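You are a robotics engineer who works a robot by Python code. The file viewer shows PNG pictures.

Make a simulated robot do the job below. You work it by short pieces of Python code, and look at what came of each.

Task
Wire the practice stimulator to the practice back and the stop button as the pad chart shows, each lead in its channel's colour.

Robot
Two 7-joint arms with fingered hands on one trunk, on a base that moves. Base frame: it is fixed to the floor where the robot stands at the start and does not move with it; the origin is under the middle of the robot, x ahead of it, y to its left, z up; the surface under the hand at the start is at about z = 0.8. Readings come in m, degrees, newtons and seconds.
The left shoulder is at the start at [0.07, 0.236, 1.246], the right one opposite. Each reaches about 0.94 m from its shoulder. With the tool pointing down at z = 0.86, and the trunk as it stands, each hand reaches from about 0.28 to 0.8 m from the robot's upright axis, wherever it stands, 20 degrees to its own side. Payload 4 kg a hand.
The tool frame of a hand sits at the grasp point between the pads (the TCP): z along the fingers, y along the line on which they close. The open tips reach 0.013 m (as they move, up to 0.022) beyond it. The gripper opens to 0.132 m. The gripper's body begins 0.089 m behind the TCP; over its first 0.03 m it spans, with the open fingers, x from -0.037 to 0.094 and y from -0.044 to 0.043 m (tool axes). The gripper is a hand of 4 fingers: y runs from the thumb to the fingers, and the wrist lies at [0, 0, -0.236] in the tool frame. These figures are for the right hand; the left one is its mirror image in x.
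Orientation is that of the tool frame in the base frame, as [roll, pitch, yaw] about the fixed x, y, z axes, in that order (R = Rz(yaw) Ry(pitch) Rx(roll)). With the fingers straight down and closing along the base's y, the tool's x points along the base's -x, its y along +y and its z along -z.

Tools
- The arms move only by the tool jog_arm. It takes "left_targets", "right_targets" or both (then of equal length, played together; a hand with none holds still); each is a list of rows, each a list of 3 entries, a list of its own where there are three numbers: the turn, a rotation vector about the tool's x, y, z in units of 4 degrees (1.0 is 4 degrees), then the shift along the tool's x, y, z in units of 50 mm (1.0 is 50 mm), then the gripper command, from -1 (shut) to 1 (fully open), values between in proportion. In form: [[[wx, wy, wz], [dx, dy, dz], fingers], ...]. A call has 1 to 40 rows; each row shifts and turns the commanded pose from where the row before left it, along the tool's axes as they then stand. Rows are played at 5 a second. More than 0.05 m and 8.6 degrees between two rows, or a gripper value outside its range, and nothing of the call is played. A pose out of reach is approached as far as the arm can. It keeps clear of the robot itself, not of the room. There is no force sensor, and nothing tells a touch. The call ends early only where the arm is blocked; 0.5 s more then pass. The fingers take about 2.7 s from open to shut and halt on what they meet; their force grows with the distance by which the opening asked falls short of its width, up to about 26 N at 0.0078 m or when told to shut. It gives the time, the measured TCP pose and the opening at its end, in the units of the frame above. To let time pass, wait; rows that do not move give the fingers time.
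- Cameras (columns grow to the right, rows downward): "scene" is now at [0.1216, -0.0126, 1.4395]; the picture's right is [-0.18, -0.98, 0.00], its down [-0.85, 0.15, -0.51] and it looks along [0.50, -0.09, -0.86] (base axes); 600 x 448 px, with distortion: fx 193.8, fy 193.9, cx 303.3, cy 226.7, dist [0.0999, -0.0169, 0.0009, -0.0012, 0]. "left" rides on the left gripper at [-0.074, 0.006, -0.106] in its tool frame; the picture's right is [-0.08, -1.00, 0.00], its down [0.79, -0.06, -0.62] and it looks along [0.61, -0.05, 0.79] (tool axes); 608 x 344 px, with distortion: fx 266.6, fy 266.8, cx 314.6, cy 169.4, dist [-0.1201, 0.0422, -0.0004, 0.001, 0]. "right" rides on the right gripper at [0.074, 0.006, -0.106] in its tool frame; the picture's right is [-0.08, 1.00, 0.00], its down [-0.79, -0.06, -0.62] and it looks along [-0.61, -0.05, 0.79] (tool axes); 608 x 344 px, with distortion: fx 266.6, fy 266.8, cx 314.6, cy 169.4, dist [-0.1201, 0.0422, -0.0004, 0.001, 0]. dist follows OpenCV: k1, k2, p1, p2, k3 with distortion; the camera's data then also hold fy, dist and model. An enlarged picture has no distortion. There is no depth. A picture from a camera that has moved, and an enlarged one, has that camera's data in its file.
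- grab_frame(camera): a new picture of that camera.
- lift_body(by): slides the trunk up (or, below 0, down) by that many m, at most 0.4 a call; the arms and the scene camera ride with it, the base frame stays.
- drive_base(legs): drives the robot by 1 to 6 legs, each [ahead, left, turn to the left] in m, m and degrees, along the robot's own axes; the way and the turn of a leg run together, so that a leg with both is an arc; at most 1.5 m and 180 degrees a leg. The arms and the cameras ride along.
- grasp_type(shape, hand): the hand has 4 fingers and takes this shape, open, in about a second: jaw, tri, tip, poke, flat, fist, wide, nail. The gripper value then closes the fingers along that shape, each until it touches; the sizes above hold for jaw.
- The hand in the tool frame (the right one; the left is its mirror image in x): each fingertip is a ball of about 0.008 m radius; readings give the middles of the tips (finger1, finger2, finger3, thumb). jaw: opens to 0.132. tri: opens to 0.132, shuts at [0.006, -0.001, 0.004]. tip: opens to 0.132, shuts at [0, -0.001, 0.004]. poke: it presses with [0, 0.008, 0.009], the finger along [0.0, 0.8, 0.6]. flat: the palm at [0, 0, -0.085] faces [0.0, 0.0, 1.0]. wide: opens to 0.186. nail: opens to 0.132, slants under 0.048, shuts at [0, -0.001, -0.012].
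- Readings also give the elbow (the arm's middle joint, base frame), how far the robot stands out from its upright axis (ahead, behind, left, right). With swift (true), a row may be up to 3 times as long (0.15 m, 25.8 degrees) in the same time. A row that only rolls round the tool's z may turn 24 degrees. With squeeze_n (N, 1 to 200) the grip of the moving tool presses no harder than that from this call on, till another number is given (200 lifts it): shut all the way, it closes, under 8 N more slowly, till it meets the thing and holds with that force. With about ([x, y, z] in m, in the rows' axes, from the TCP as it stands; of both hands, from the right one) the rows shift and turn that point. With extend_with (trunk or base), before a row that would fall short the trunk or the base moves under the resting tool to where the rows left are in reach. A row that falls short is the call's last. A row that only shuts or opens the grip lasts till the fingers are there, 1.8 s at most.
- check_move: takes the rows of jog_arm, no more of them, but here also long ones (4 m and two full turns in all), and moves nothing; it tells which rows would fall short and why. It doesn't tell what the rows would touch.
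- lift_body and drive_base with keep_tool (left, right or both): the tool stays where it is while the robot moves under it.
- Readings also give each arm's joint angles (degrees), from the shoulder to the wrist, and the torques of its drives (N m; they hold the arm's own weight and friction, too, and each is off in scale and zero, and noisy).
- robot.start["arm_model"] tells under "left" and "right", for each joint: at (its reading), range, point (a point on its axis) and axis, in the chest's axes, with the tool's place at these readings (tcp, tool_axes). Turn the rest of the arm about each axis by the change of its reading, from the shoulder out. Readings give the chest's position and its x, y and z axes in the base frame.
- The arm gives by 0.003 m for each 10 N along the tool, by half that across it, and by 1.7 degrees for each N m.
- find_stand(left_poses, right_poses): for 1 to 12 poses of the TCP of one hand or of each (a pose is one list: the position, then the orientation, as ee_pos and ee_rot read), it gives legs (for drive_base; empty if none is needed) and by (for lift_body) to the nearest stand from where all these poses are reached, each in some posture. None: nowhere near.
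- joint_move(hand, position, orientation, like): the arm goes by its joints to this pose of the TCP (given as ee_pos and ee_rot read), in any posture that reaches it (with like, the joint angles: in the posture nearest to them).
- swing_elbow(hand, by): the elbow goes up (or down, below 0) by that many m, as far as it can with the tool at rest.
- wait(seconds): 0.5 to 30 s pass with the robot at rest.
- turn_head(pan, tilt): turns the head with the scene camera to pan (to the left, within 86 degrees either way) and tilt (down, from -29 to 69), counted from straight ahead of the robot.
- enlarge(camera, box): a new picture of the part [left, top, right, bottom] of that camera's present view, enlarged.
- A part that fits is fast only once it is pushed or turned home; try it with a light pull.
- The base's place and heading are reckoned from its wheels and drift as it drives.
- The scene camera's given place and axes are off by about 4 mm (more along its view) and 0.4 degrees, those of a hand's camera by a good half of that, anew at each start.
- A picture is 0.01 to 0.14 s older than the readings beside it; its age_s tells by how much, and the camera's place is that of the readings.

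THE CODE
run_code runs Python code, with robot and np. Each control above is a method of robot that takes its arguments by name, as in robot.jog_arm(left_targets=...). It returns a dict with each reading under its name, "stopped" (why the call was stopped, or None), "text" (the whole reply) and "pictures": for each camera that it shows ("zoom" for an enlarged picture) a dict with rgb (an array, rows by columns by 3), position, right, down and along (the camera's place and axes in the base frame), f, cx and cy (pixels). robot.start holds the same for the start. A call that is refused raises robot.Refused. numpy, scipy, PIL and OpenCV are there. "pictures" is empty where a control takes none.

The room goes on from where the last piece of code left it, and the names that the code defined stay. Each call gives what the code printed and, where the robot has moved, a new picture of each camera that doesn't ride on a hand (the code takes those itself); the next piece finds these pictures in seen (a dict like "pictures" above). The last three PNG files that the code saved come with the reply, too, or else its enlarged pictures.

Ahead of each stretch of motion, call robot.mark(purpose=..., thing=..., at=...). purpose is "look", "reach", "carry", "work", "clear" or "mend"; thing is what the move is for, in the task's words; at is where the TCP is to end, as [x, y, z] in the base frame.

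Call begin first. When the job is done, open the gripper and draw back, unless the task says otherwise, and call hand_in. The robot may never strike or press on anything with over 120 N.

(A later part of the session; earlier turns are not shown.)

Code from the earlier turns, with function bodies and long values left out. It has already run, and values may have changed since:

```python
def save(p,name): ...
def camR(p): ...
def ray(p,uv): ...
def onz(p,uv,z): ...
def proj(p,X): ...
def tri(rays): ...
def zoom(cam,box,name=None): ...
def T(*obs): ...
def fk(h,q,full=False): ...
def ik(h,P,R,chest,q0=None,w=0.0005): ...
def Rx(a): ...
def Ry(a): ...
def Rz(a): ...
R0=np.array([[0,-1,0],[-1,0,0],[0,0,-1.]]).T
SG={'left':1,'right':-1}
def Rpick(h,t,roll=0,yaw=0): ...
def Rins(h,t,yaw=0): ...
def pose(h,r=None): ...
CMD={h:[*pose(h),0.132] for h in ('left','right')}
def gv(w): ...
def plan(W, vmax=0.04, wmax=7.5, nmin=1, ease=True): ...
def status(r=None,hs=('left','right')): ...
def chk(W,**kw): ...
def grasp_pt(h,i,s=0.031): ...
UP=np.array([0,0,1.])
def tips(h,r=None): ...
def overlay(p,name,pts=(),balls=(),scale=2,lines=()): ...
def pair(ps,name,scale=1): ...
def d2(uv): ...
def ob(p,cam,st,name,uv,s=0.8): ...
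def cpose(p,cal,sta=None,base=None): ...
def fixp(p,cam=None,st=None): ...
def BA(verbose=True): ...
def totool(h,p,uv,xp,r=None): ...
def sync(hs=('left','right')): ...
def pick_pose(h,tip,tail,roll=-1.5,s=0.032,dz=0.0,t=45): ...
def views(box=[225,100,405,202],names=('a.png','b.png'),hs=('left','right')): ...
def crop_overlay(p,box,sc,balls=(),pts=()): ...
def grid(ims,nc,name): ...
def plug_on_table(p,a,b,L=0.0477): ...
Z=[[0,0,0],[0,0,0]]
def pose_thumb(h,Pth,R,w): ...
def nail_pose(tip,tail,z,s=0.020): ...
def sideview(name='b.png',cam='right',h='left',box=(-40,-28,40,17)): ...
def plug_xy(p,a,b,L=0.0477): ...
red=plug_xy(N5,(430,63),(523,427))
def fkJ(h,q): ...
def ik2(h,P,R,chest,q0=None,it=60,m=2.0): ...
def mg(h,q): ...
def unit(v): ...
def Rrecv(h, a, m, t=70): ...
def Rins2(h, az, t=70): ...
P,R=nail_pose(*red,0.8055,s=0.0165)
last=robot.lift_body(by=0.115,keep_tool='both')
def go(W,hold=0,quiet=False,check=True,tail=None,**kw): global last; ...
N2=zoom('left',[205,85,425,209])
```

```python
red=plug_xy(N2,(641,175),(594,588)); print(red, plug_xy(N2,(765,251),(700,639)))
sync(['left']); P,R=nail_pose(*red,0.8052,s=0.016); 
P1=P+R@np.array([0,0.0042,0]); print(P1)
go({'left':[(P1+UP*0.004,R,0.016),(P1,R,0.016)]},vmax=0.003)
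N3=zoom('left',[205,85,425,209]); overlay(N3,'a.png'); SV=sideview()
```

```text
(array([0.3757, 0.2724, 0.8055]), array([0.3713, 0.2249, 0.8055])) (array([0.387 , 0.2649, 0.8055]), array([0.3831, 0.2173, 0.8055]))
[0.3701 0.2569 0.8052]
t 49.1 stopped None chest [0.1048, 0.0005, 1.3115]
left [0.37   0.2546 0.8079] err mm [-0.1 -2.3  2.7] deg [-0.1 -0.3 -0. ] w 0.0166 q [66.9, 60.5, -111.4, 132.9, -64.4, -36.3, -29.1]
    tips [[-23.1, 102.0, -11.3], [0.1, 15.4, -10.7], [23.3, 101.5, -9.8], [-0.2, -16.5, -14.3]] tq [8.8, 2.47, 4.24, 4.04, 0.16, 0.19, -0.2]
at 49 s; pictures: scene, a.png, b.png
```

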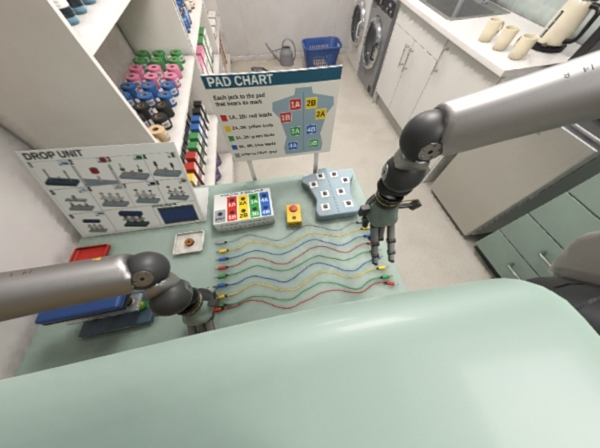

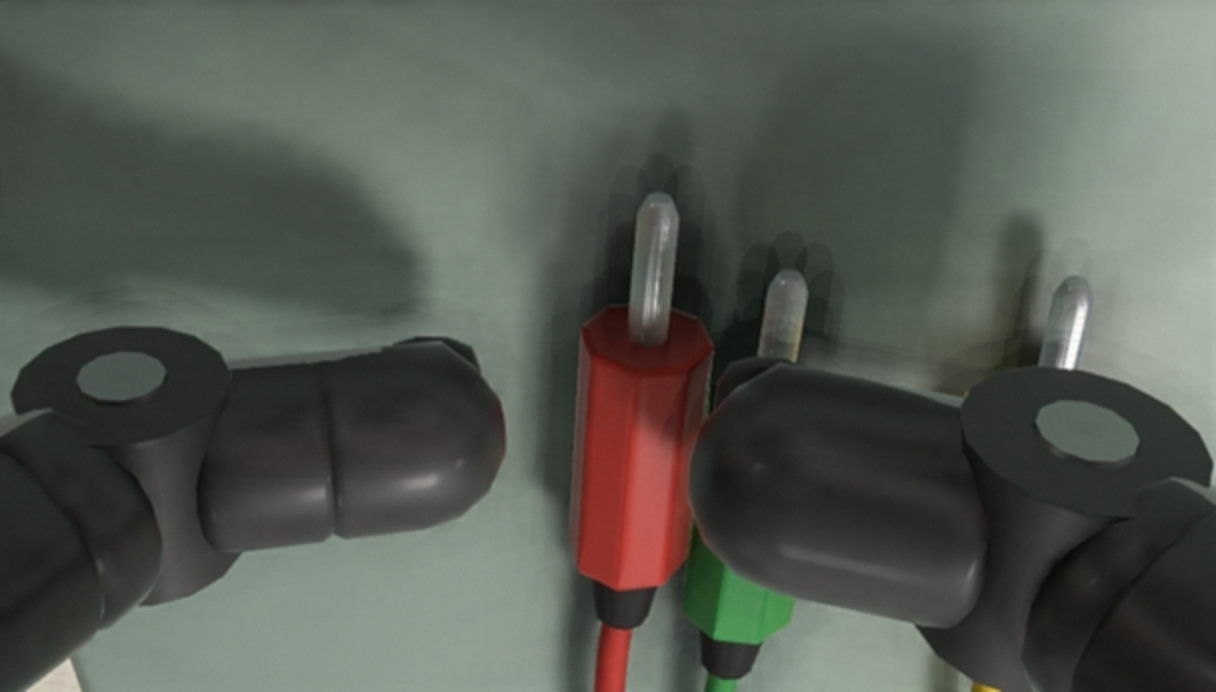

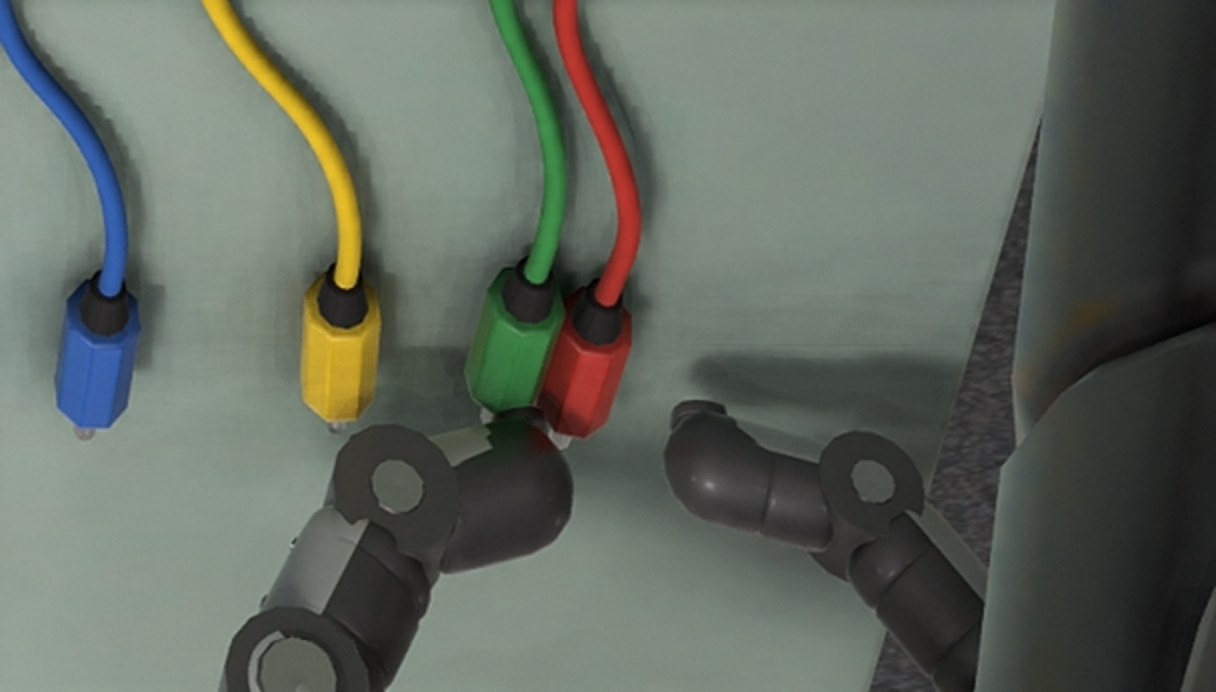

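```python
C0=CMD['left'][0].copy(); R=CMD['left'][1]
W={'left':[(C0+[0,0.002,0.002],R,0.016),(C0+[-0.001,0.004,0.001],R,0.016),(C0+[-0.002,0.004,-0.001],R,0.016)]}
go(W,vmax=0.003,quiet=True,ease=False)
C1=CMD['left'][0].copy()
go({'left':[(C1+[0.0,0,0],R,0.0),(C1+[-0.016,0,-0.0005],R,0.0)]},vmax=0.004,squeeze_n=4,nmin=6)
N3=zoom('left',[205,85,425,209]); overlay(N3,'a.png'); SV=sideview()
```

```text
t 52.4 stopped None chest [0.1047, 0.0004, 1.3114]
left [0.3509 0.2612 0.8064] err mm [-1.2  0.3  2.7] deg [-0.  -0.2 -0. ] w 0.0013 q [65.3, 62.5, -112.2, 134.8, -63.2, -38.5, -30.1]
    tips [[-23.2, 87.4, -0.8], [-0.5, 7.1, -11.9], [23.9, 89.8, -2.5], [-0.1, -7.1, -15.0]] tq [8.43, 2.87, 3.95, 3.85, -0.1, -0.01, -0.1]
at 52 s; pictures: scene, a.png, b.png
```

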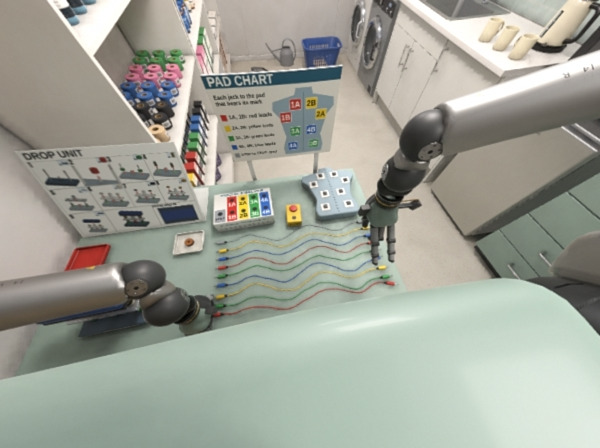

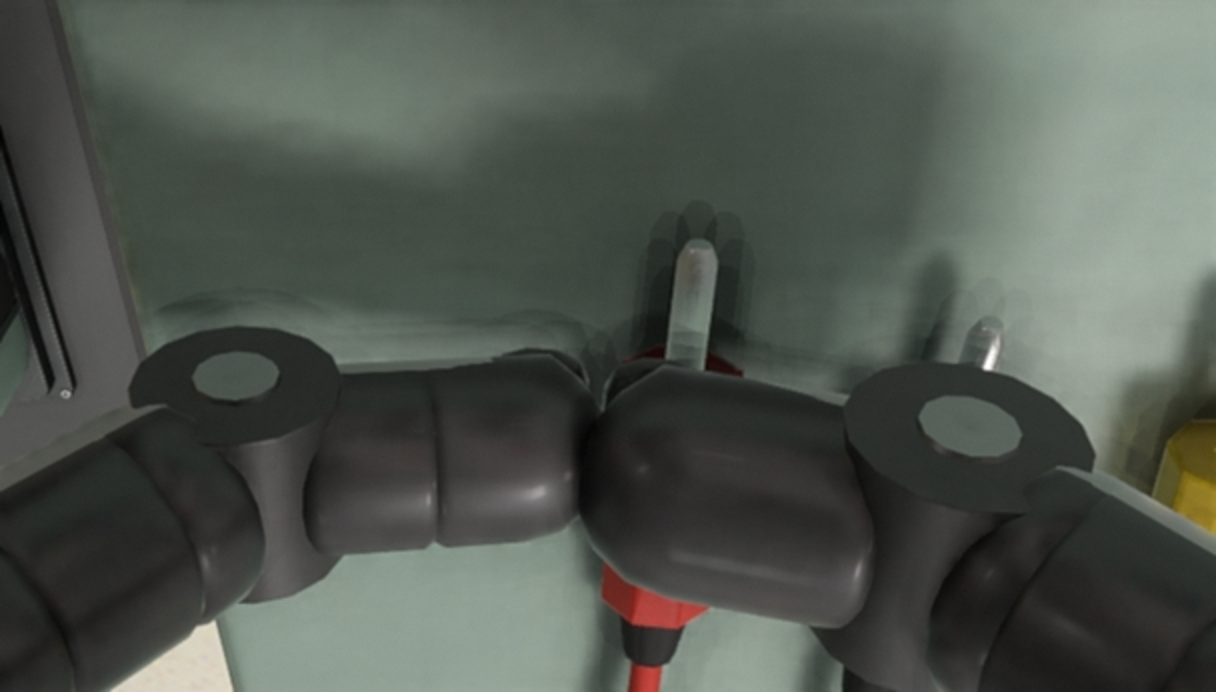

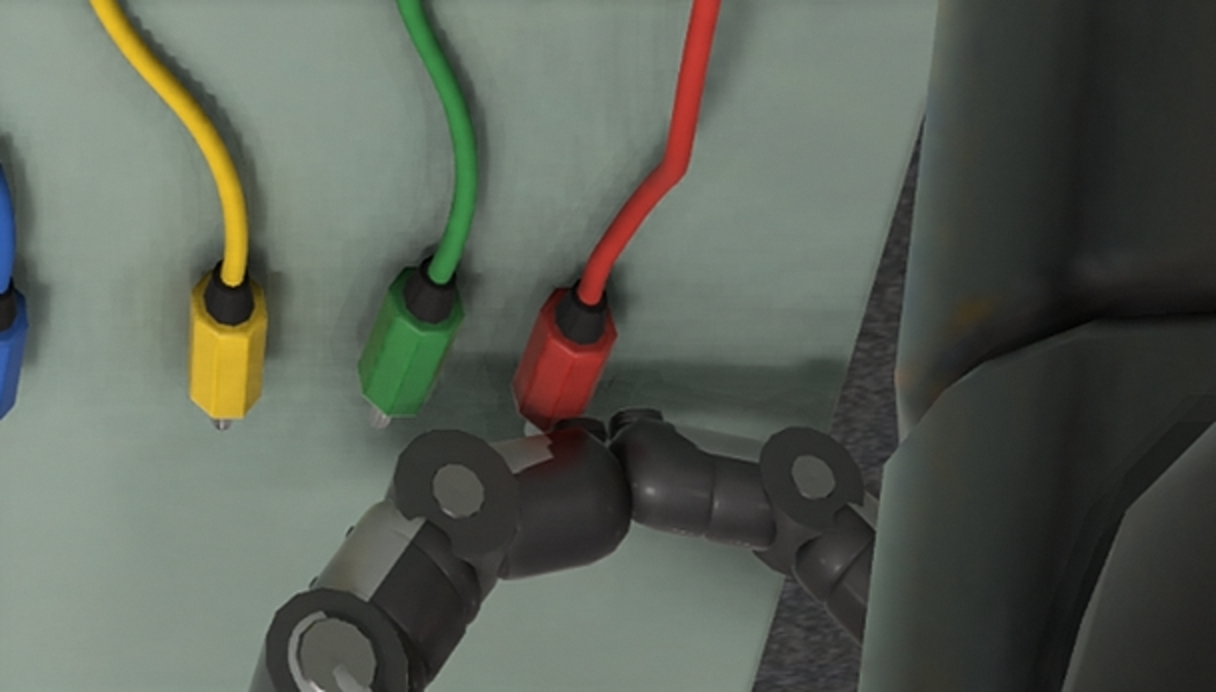

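```python
overlay(zoom('scene',[200,235,410,335]),'a.png')
overlay(robot.grab_frame(camera='right')['pictures']['right'],'b.png')
overlay(robot.grab_frame(camera='left')['pictures']['left'],'c.png')
```

```text
at 52 s; pictures: a.png, b.png, c.png
```

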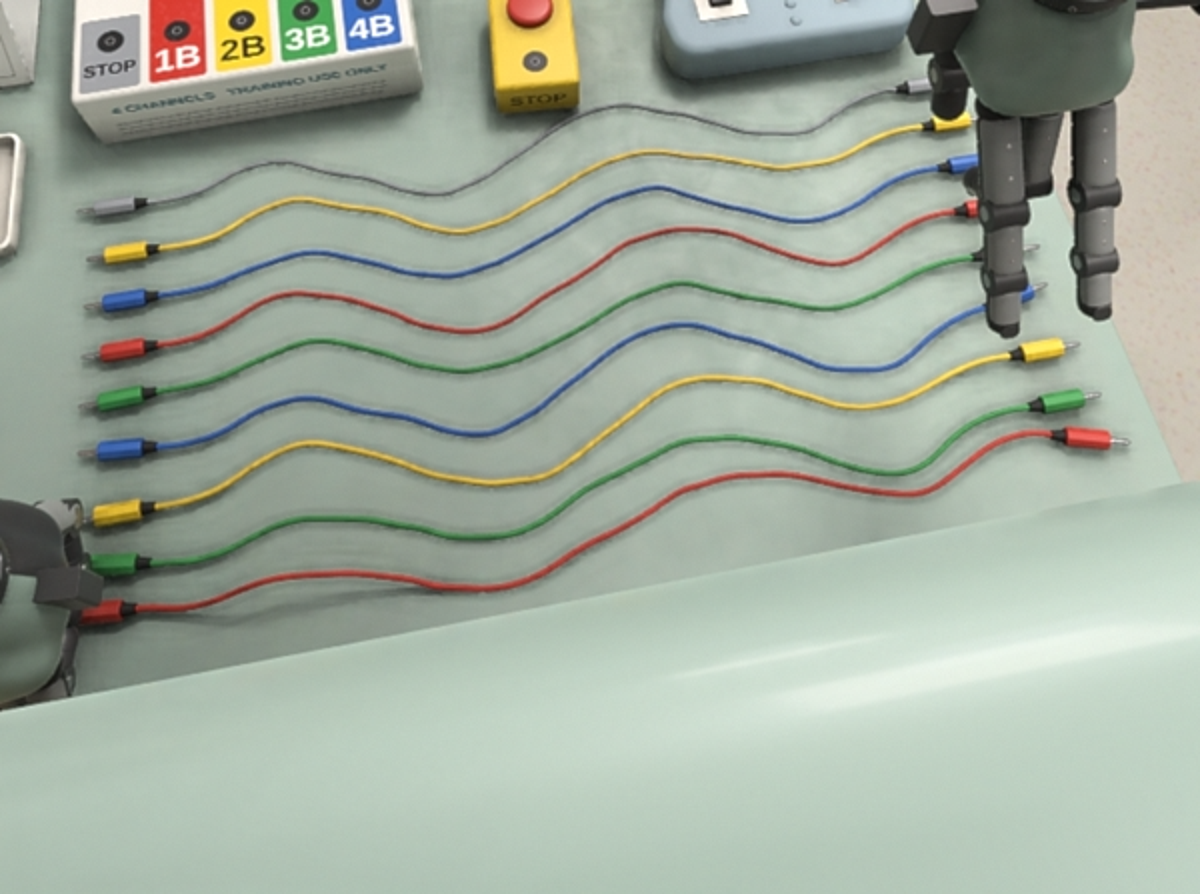

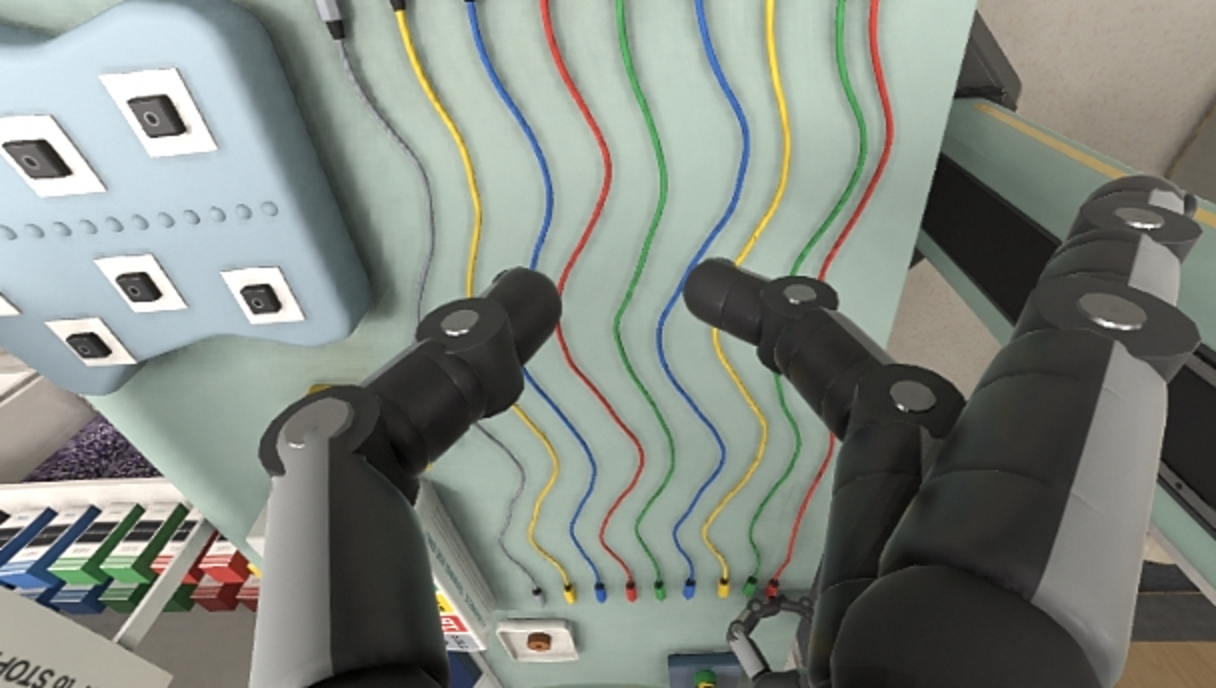

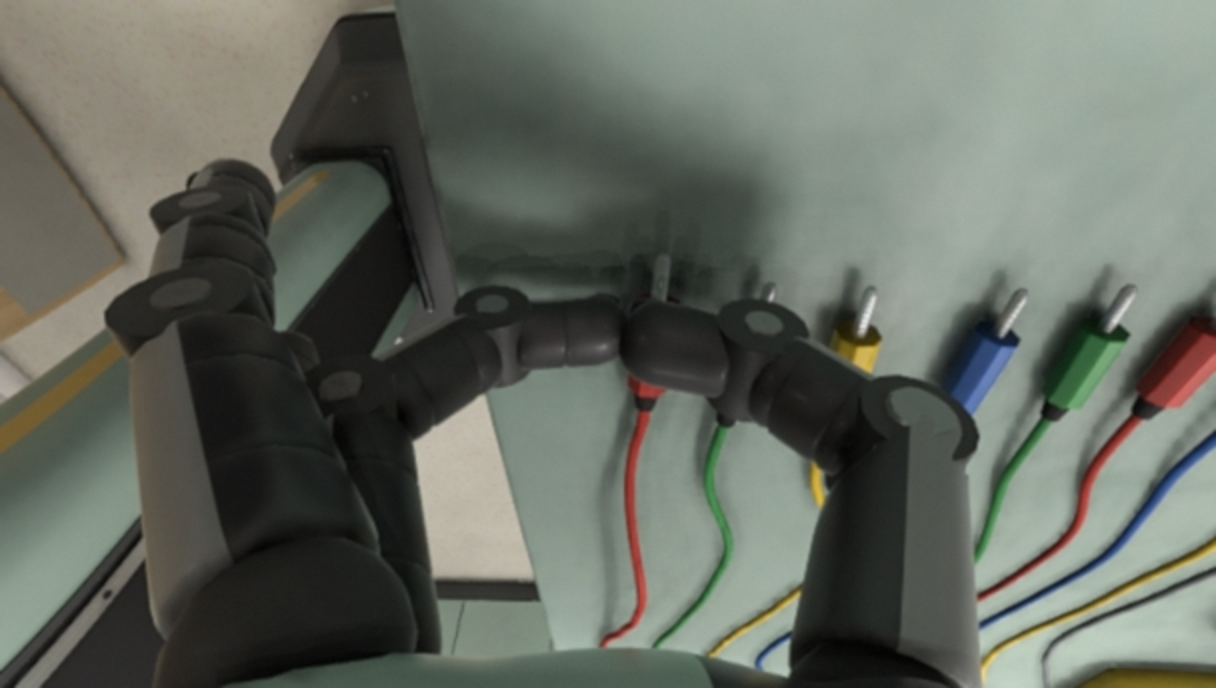

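```python
sync(['left']); C0=CMD['left'][0].copy()
R=Rpick('left',0,7,-9)
robot.mark(purpose='mend',thing='red lead',at=(C0+[0.004,-0.006,0.008]).tolist())
go({'left':[(C0+[0,0,0.006],CMD['left'][1],0.0),(C0+[0.004,-0.006,0.009],R,0.016)]},vmax=0.005,wmax=3,hold=1)
N3=zoom('left',[205,85,425,209]); overlay(N3,'a.png'); SV=sideview()
```

```text
t 53.8 stopped None chest [0.1049, 0.0008, 1.3114]
left [0.3537 0.2528 0.8128] err mm [-1.2 -2.4 -2.6] deg [0.3 0.2 0.1] w 0.0138 q [63.1, 64.8, -112.7, 138.3, -57.9, -47.6, -37.1]
    tips [[-22.5, 103.0, -12.0], [-0.5, 16.4, -10.6], [23.7, 103.4, -12.5], [-0.1, -17.5, -12.5]] tq [7.82, 4.01, 4.49, 5.63, 0.06, -0.21, -0.16]
at 54 s; pictures: scene, a.png, b.png
```

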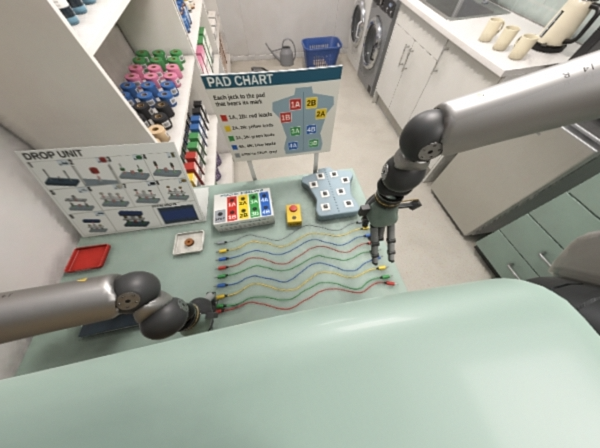

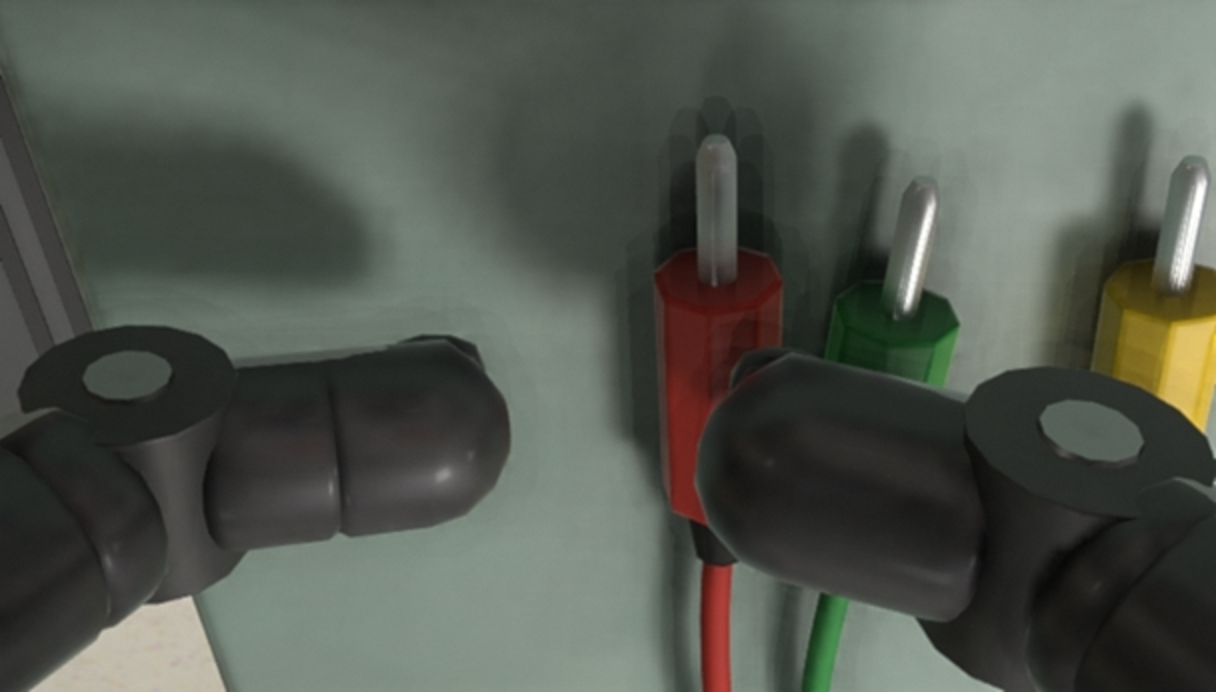

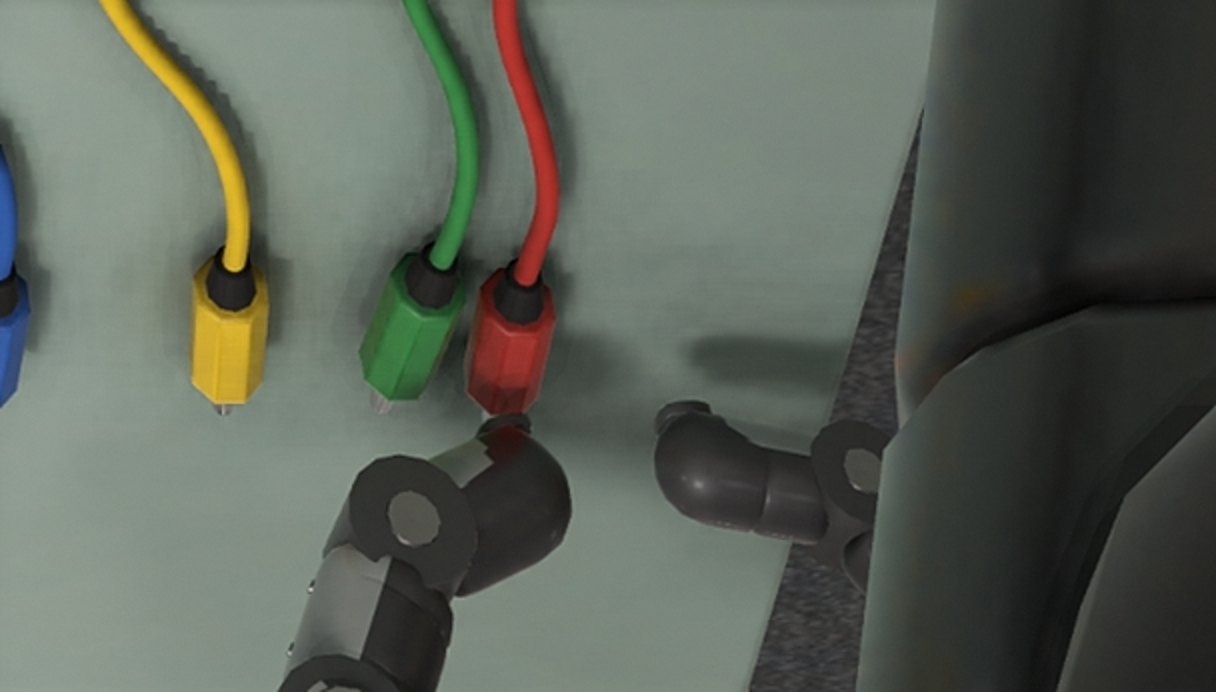

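```python
red=plug_xy(N3,(716,138),(716,560)); grn=plug_xy(N3,(922,181),(836,592)); print(red,grn)
def pin_pose(h,tip,tail,z,s=0.005,roll=0,dyaw=0,off=0.0):
    a=(tip-tail); a[2]=0; a/=np.linalg.norm(a)
    yaw=np.degrees(np.arctan2(a[1],a[0]))-90*SG[h]; yaw=(yaw+180)%360-180
    R=Rpick(h,0,roll,yaw+dyaw)
    C=tip-a*s; P=C-R@np.array([0,off,-0.005]); P[2]=z
    return P,R
sync(['left']); P,R=pin_pose('left',*red,0.7975,roll=3,off=-0.0025); print(P)
robot.mark(purpose='reach',thing='red lead',at=P.tolist())
go({'left':[(P+UP*0.016,R,0.010),(P,R,0.010)]},vmax=0.005,wmax=3)
N3=zoom('left',[205,85,425,209]); overlay(N3,'a.png'); SV=sideview(); print(tips('left'))
```

```text
(array([0.3673, 0.2721, 0.8055]), array([0.366 , 0.2244, 0.8055])) (array([0.3859, 0.2655, 0.8055]), array([0.3797, 0.2182, 0.8055]))
[0.3649 0.2672 0.7975]
t 56.0 stopped None chest [0.1047, 0.0005, 1.3121]
left [0.365  0.2669 0.7992] err mm [ 0.1 -0.3  1.7] deg [-0.1 -0.1  0. ] w 0.0097 q [64.5, 64.3, -112.9, 133.0, -57.8, -40.9, -32.6]
    tips [[-22.6, 101.8, -12.3], [-0.6, 11.9, -10.6], [22.3, 102.6, -11.8], [-0.5, -15.5, -13.1]] tq [9.46, 2.72, 4.79, 5.1, -0.14, 0.05, -0.1]
[[0.2633 0.2922 0.8059]
 [0.3526 0.2678 0.8091]
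 [0.2614 0.2473 0.8055]
 [0.3798 0.267  0.8131]]
at 56 s; pictures: scene, a.png, b.png
```

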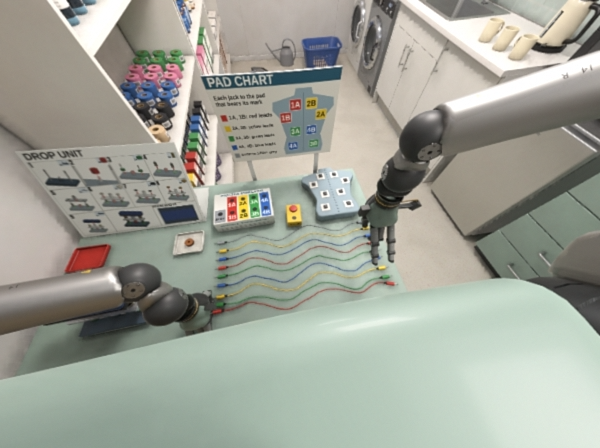

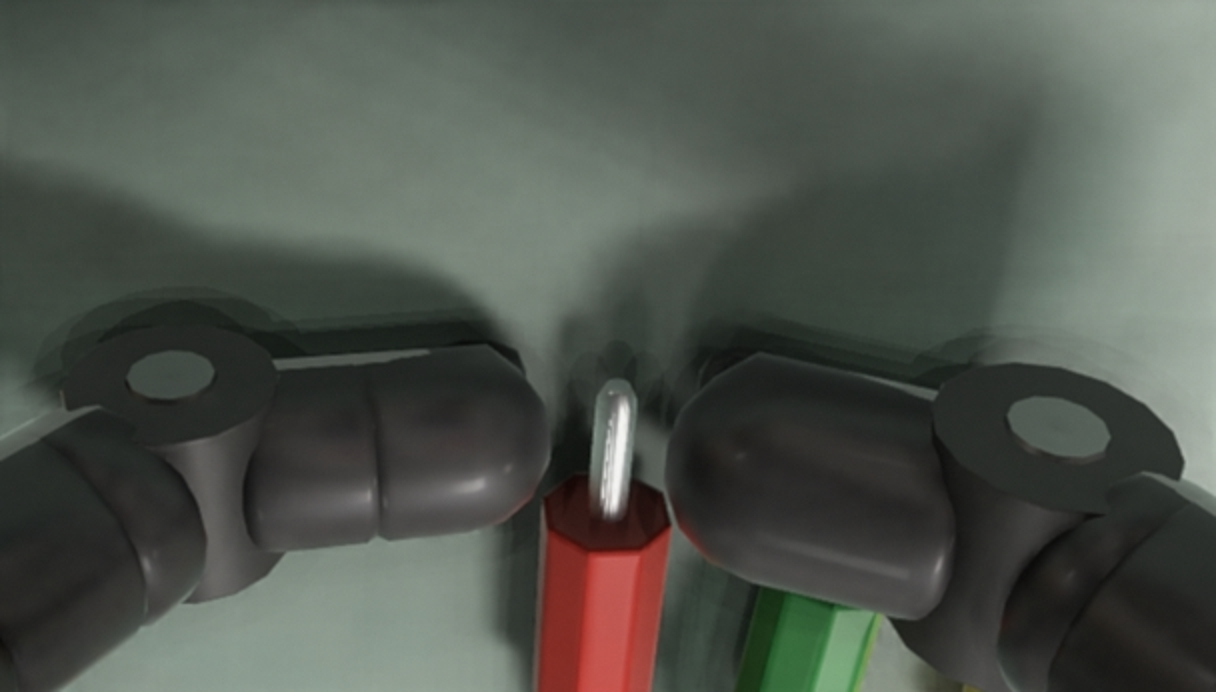

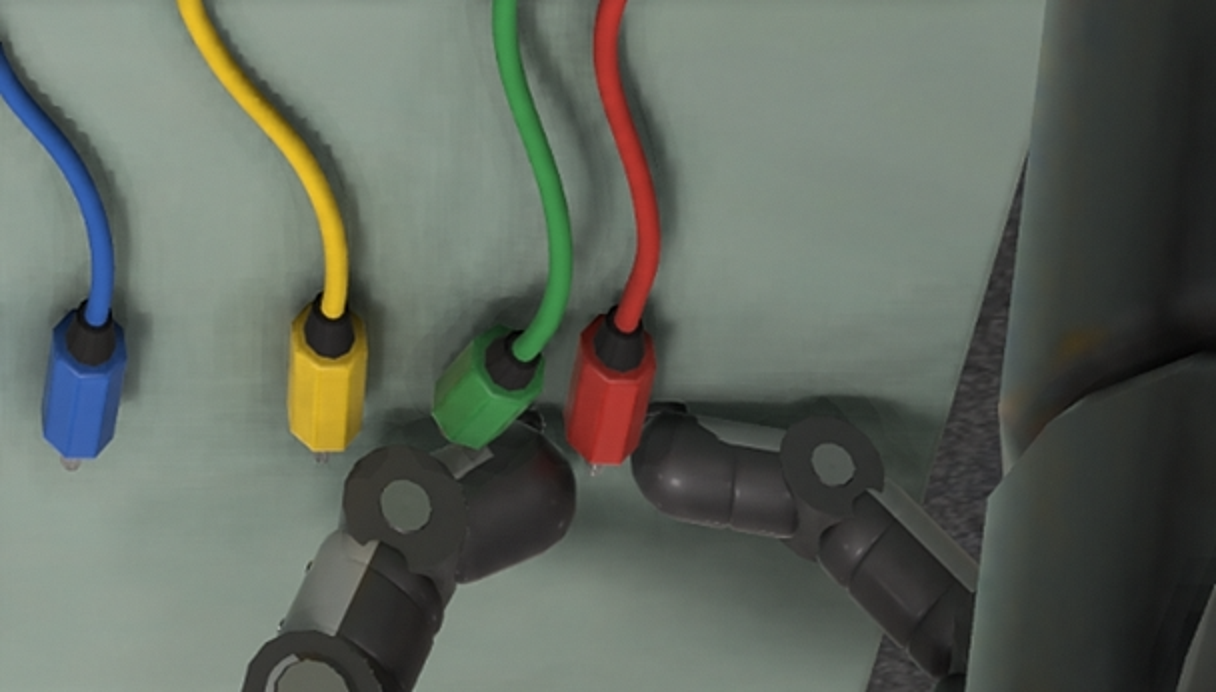

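```python
last=robot.jog_arm(left_targets=[Z+[-1]],squeeze_n=5); CMD['left'][2]=0; status(hs=['left'])
N3=zoom('left',[225,115,405,217]); overlay(N3,'c.png')
robot.mark(purpose='carry',thing='red lead',at=(CMD['left'][0]+UP*0.03).tolist())
go({'left':[(CMD['left'][0]+UP*0.03,CMD['left'][1],0.0)]},vmax=0.008)
N4=zoom('left',[205,115,425,239]); overlay(N4,'a.png'); SV=sideview()
```

```text
t 57.4 stopped None chest [0.1046, 0.0006, 1.3121]
left [0.3655 0.2669 0.7995] err mm [ 0.6 -0.3  2. ] deg [-0.1 -0.1  0.1] w 0.0 q [64.6, 64.3, -112.9, 133.0, -57.8, -40.9, -32.6]
    tips [[-23.3, 95.6, -7.1], [-0.3, 5.9, -12.0], [23.1, 95.0, -5.6], [0.3, -9.9, -12.8]] tq [8.77, 3.15, 4.41, 5.24, -0.03, 0.04, -0.13]
t 58.9 stopped None chest [0.1047, 0.0006, 1.3121]
left [0.3669 0.2692 0.8282] err mm [2.  2.  0.7] deg [-0.1 -0.1  0. ] w 0.0 q [68.0, 65.9, -111.1, 137.5, -64.1, -38.7, -27.2]
    tips [[-23.0, 82.2, 1.9], [0.1, 6.3, -10.6], [22.8, 85.5, -0.1], [0.0, -8.8, -12.7]] tq [8.49, 3.08, 4.25, 4.75, -0.01, -0.15, -0.16]
at 59 s; pictures: scene, c.png, a.png, b.png
```

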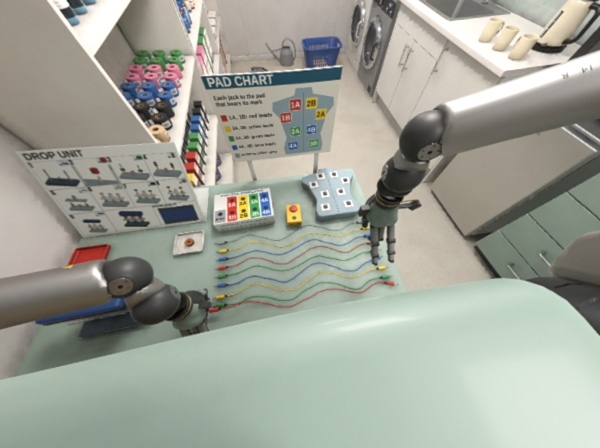

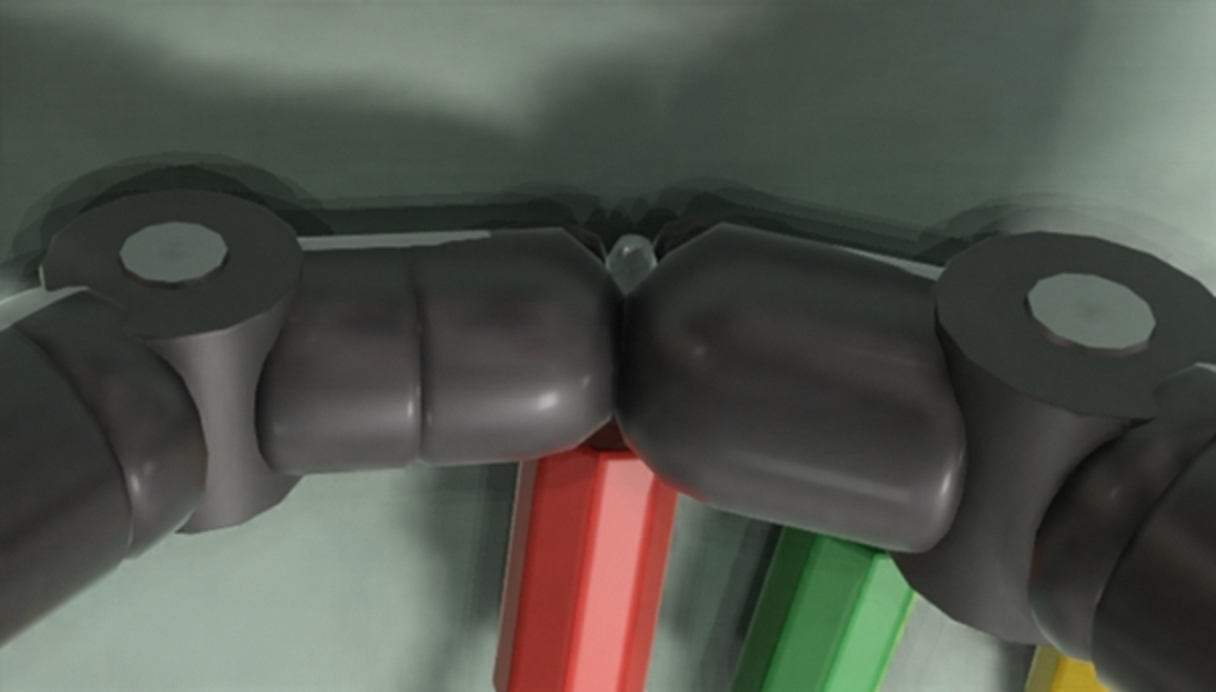

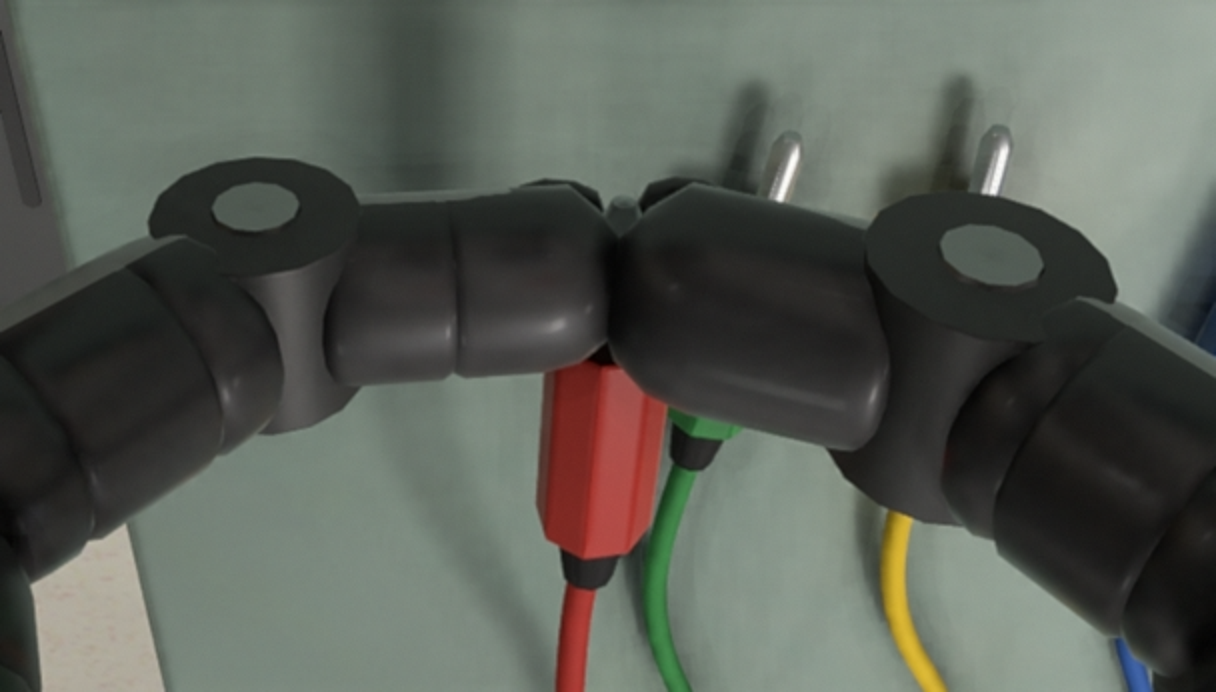

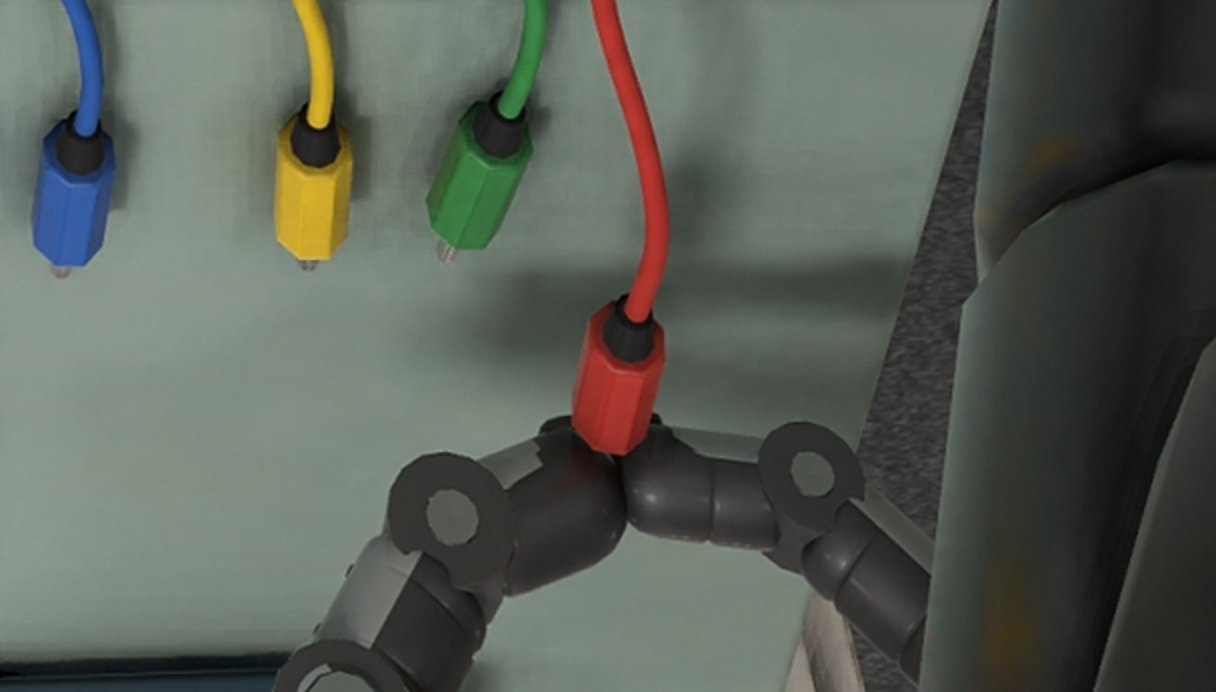

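```python
SEEDS=[[110,40,-115,110,-60,10,0],[90,-10,-60,60,-70,60,60],[100,0,-140,60,-30,70,-90],[60,-10,-90,60,-40,30,100]]
def ikb(h,P,R,ch):
    best=None
    for s in SEEDS:
        q,e=ik2(h,np.array(P,float),R,ch,s); sc=(e>1)*1000+e*(e>1)-mg(h,q)
        if best is None or sc<best[0]: best=(sc,q,e)
    return best[1],best[2]
for bx,cz in ((0.10,1.31),(0.18,1.31),(0.18,1.2)):
    ch=np.array([bx,0,cz])
    for x in (0.38,0.48,0.58):
        out=[]
        for y in (-0.1,-0.2,-0.28,-0.358):
            q,e=ikb('left',[x,y,0.80],R0,ch); out.append(f'{mg("left",q):3.0f}' if e<1 else f'x{e:.0f}')
        print(bx,cz,x,out,q.round(0))
print(robot.find_stand(left_poses=[[0.38,-0.358,0.80,180,0,-90],[0.38,0.26,0.80,180,0,-90]])['text'])
```

```text
0.1 1.31 0.38 [' 12', 'x6', 'x54', 'x141'] [   0.  -21.  -71.   74.   56.  -77. -170.]
0.1 1.31 0.48 [' 15', 'x4', 'x78', 'x118'] [  12.  -21.  -60.   74.  -17.  -89. -100.]
0.1 1.31 0.58 [' 13', 'x25', 'x75', 'x258'] [ 34. -20. -41.  52. -70. -78. -30.]
0.18 1.31 0.38 ['  6', 'x20', 'x60', 'x89'] [  2. -21. -73.  79. -25. -94. -80.]
0.18 1.31 0.48 [' 13', 'x4', 'x36', 'x174'] [  8. -21. -56.  77.  -8. -94. -88.]
0.18 1.31 0.58 [' 15', 'x6', 'x156', 'x215'] [ 44. -21. -57.  44. -81. -65. -25.]
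0.18 1.2 0.38 ['  3', 'x35', 'x80', 'x127'] [ 57. -21. -88.  87. -82. -32.  10.]
0.18 1.2 0.48 [' 11', 'x9', 'x60', 'x114'] [ 63. -21. -85.  77. -82. -27.   1.]
0.18 1.2 0.58 [' 15', 'x3', 'x57', 'x113'] [ 66. -21. -80.  65. -82. -28. -11.]
legs: [[-0.075, -0.225, 0.0]]
by: 0.0
at 59 s; pictures: scene
```

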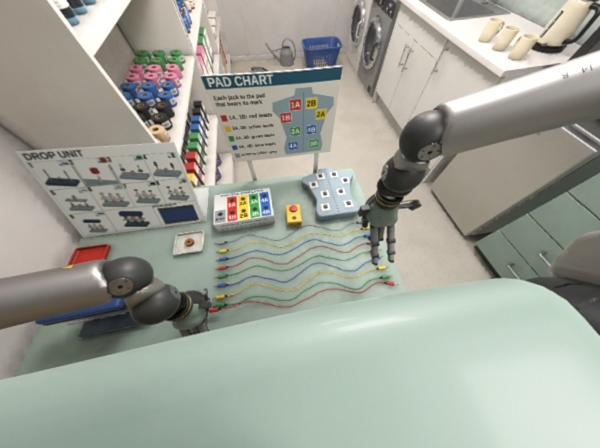

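```python
def ikw(h,P,R,st,q0=None):
    bx,by,hd,cz=st; B=Rz(hd)
    Pl=B.T@(np.array(P,float)-[bx,by,0]); Rl=B.T@R
    if q0 is not None: return ik2(h,Pl,Rl,np.array([0,0,cz]),q0)
    best=None
    for s in SEEDS[:2]:
        q,e=ik2(h,Pl,Rl,np.array([0,0,cz]),s); sc=(e>1)*1000+e*(e>1)-mg(h,q)
        if best is None or sc<best[0]: best=(sc,q,e)
        if e<1 and mg(h,q)>8: break
    return best[1],best[2]
def ms(h,P,R,st):
    q,e=ikw(h,P,R,st); return f'{mg(h,q):3.0f}' if e<1 else ' --'
def Rpin(h,a,z):  # picker frame: pin direction a (camera side), approach z
    a=unit(a); z=unit(np.array(z)-a*np.dot(z,a)); x=-SG[h]*a; return np.stack([x,np.cross(z,x),z],1)
for st in [(0.105,0,0,1.31),(0.105,0,15,1.31),(0.14,0,15,1.31),(0.14,0,25,1.31),(0.14,0.05,15,1.31),(0.17,0.03,20,1.31),(0.17,0.03,20,1.25)]:
    print(st)
    print('  Lpick',[ms('left',[x,0.26,0.8],R0,st) for x in (0.385,0.45,0.615)],'Rcatch',[ms('right',[x,y,0.83],Rins2('right',0,80),st) for x,y in((0.38,-0.15),(0.45,-0.15),(0.5,-0.1))],
          'Ltop',[ms('left',[0.48,0.0,1.4],Rpin('left',a,z),st) for a,z in (([0,0,1],[1,-0.3,0]),([0.5,0,0.87],[1,0,-0.5]),([0.5,0.5,0.7],[1,0,-0.7]),([0,1,0],[0,0,-1]))])
    for n,Pj in (('1A',(0.803,0.197,0.862)),('STOP',(0.737,0.242,0.862)),('p2B',(0.863,-0.27,0.872)),('p3B',(0.69,-0.29,0.872))):
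        print('  ',n,' '.join(ms('right',Pj,Rins2('right',az,60),st) for az in (-30,0,30,60,90,120)))
```

```text
(0.105, 0, 0, 1.31)
  Lpick [' 15', ' 19', ' 20'] Rcatch [' 10', ' 20', ' 23'] Ltop [' --', ' --', '  2', '  3']
   1A  --  --  --   3  --  --
   STOP  --  --   4   3  --  --
   p2B  --  --  22  41  38  27
   p3B  19  29  40  43  38  17
(0.105, 0, 15, 1.31)
  Lpick [' 18', ' 19', ' 20'] Rcatch ['  3', ' 11', ' 19'] Ltop [' --', '  6', '  7', '  3']
   1A  --  21  33  30  16   3
   STOP  --  27  32  26  11   2
   p2B  --  11  39  46  40  25
   p3B  18  32  45  33  28  17
(0.14, 0, 15, 1.31)
  Lpick [' 17', ' 18', ' 20'] Rcatch [' --', '  7', ' 14'] Ltop [' --', '  3', '  5', '  3']
   1A  --  31  37  32  19   8
   STOP  15  32  34  27  13   3
   p2B  --  30  41  47  40  23
   p3B  18  34  38  28  22  15
(0.14, 0, 25, 1.31)
  Lpick [' 17', ' 18', ' 19'] Rcatch [' --', '  3', '  9'] Ltop [' --', '  6', '  8', '  2']
   1A  29  39  41  33  17   7
   STOP  32  39  39  28  12   3
   p2B  --  29  46  50  45  24
   p3B  19  40  35  24  18  20
(0.14, 0.05, 15, 1.31)
  Lpick [' 16', ' 18', ' 19'] Rcatch [' --', '  7', ' 13'] Ltop [' --', '  2', '  3', '  2']
   1A  11  37  41  35  20   9
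   STOP  26  38  39  30  13   4
   p2B  --  19  40  48  43  27
   p3B  15  31  43  31  25  24
(0.17, 0.03, 20, 1.31)
  Lpick [' 16', ' 17', ' 19'] Rcatch [' --', ' --', '  7'] Ltop [' --', '  2', '  3', '  2']
   1A  31  38  41  32  15   4
   STOP  32  39  39  26  10   2
   p2B  --  28  44  50  45  25
   p3B  17  38  34  24  17  18
(0.17, 0.03, 20, 1.25)
  Lpick ['  8', ' 16', ' 18'] Rcatch [' --', ' --', ' --'] Ltop [' --', ' --', '  2', '  4']
   1A  28  35  35  26  12   3
   STOP  30  35  33  21   9   2
   p2B  --  21  36  42  35  16
   p3B   8  26  29  18  11   7
at 59 s; pictures: none, as the robot has not moved
```

```python
def dirv(az,el): return np.array([np.cos(np.radians(el))*np.cos(np.radians(az)),np.cos(np.radians(el))*np.sin(np.radians(az)),np.sin(np.radians(el))])
for st in [(0.105,0,15,1.31),(0.105,0,15,1.37)]:
  print(st,'Rcatch',[ms('right',[x,y,0.83],Rins2('right',az,70),st) for x,y in((0.38,-0.1),(0.38,0.0),(0.45,-0.05)) for az in (0,40)],
     'pads',[ms('right',Pj,Rins2('right',az,60),st) for Pj in ((0.803,0.197,0.862),(0.863,-0.27,0.872)) for az in (0,30,60)])
  for Pt in ([0.40,0.05,1.38],[0.48,0.05,1.38],[0.55,0.05,1.38]):
    res=[]
    for yaw in (0,-30,-60,-90,-120,-150):
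        row=[]
        for pit in (0,30,60,90):
            R=Rz(yaw)@Rpick('left',pit); row.append(ms('left',Pt,R,st))
        res.append(''.join(row))
    print(Pt,' |'.join(res))
```

```text
(0.105, 0, 15, 1.31) Rcatch ['  4', ' --', ' 10', '  8', ' 14', '  9'] pads [' 21', ' 33', ' 30', ' 11', ' 39', ' 46']
[0.4, 0.05, 1.38]   7 -- -- -- |  7 -- -- -- |  7 -- -- -- |  6  8  2 -- |  5 16 -- -- | -- -- -- --
[0.48, 0.05, 1.38]   7  2 -- -- |  7 -- -- -- |  7  3 -- -- |  7 12  7 -- |  5 18  2 -- | -- -- -- --
[0.55, 0.05, 1.38]   9 -- -- -- |  9 -- -- -- |  9  7  2 -- |  8 13 10 -- |  7 20 12 -- |  3 -- -- --
(0.105, 0, 15, 1.37) Rcatch [' 14', ' 11', ' 19', ' 17', ' 23', ' 18'] pads [' --', ' 28', ' 26', ' --', ' 41', ' 52']
[0.4, 0.05, 1.38]  16 -- -- -- | 16 -- -- -- | 16  5 -- -- | 16 13 -- -- | 16  8 -- -- | -- -- -- --
[0.48, 0.05, 1.38]  16 -- -- -- | 16  2 -- -- | 16  9 -- -- | 16 14  3 -- | 15 19 -- -- | -- -- -- --
[0.55, 0.05, 1.38]  17 -- -- -- | 17  2 -- -- | 18 11  4 -- | 17 15 11 -- | 15 22  6 -- | -- -- --  2
at 59 s; pictures: none, as the robot has not moved
```

```python
robot.mark(purpose='carry',thing='red lead',at=[0.40,0.17,1.10])
last=robot.drive_base(legs=[[0,0,15]],keep_tool='both'); print(last['stopped'],last['robot x, y, heading'])
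last=robot.lift_body(by=0.04,keep_tool='both'); sync(); status()
RL=Rpick('left',0)
go({'left':[(np.array([0.37,0.255,0.90]),RL,0.0),(np.array([0.39,0.17,1.10]),RL,0.0)]},vmax=0.035)
N4=zoom('left',[205,115,425,239]); overlay(N4,'a.png')
overlay(robot.grab_frame(camera='right')['pictures']['right'],'b.png')
overlay(robot.grab_frame(camera='scene')['pictures']['scene'],'c.png')
```

```text
None [0.1025, -0.0034, 12.4]
t 62.7 stopped None chest [0.104, 0.0003, 1.3513]
left [0.3658 0.2692 0.8278] err mm [0. 0. 0.] deg [0. 0. 0.] w 0.0 q [67.1, 49.2, -110.6, 124.7, -63.1, -35.9, -34.1]
    tips [[-23.0, 82.2, 1.9], [0.1, 6.3, -10.6], [22.7, 82.8, 0.4], [0.0, -8.8, -12.7]] tq [12.83, 2.36, 5.9, 4.61, -0.19, 0.02, -0.08]
right [ 0.4816 -0.2571  0.98  ] err mm [0. 0. 0.] deg [0. 0. 0.] w 0.0305 q [126.2, 72.3, -146.4, 140.3, -67.9, -9.5, -17.2]
    tips [[23.4, 102.1, -11.6], [-0.2, 21.6, 4.6], [-22.5, 102.9, -11.9], [0.6, -24.2, 3.9]] tq [10.09, -7.34, 3.95, 0.42, 0.04, 0.24, 0.1]
t 65.8 stopped None chest [0.1053, -0.001, 1.3509]
left [0.3893 0.1725 1.0999] err mm [-0.7  2.5 -0.1] deg [-0.1 -0.2 -0.1] w 0.0 q [116.9, 29.2, -102.4, 143.5, -71.6, 14.4, 11.4]
    tips [[-23.0, 82.2, 1.9], [0.1, 6.3, -10.6], [22.7, 82.8, 0.4], [0.0, -8.8, -12.7]] tq [13.38, -1.31, 6.04, -2.0, -0.17, -0.06, -0.19]
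at 66 s; pictures: scene, a.png, b.png, c.png
```

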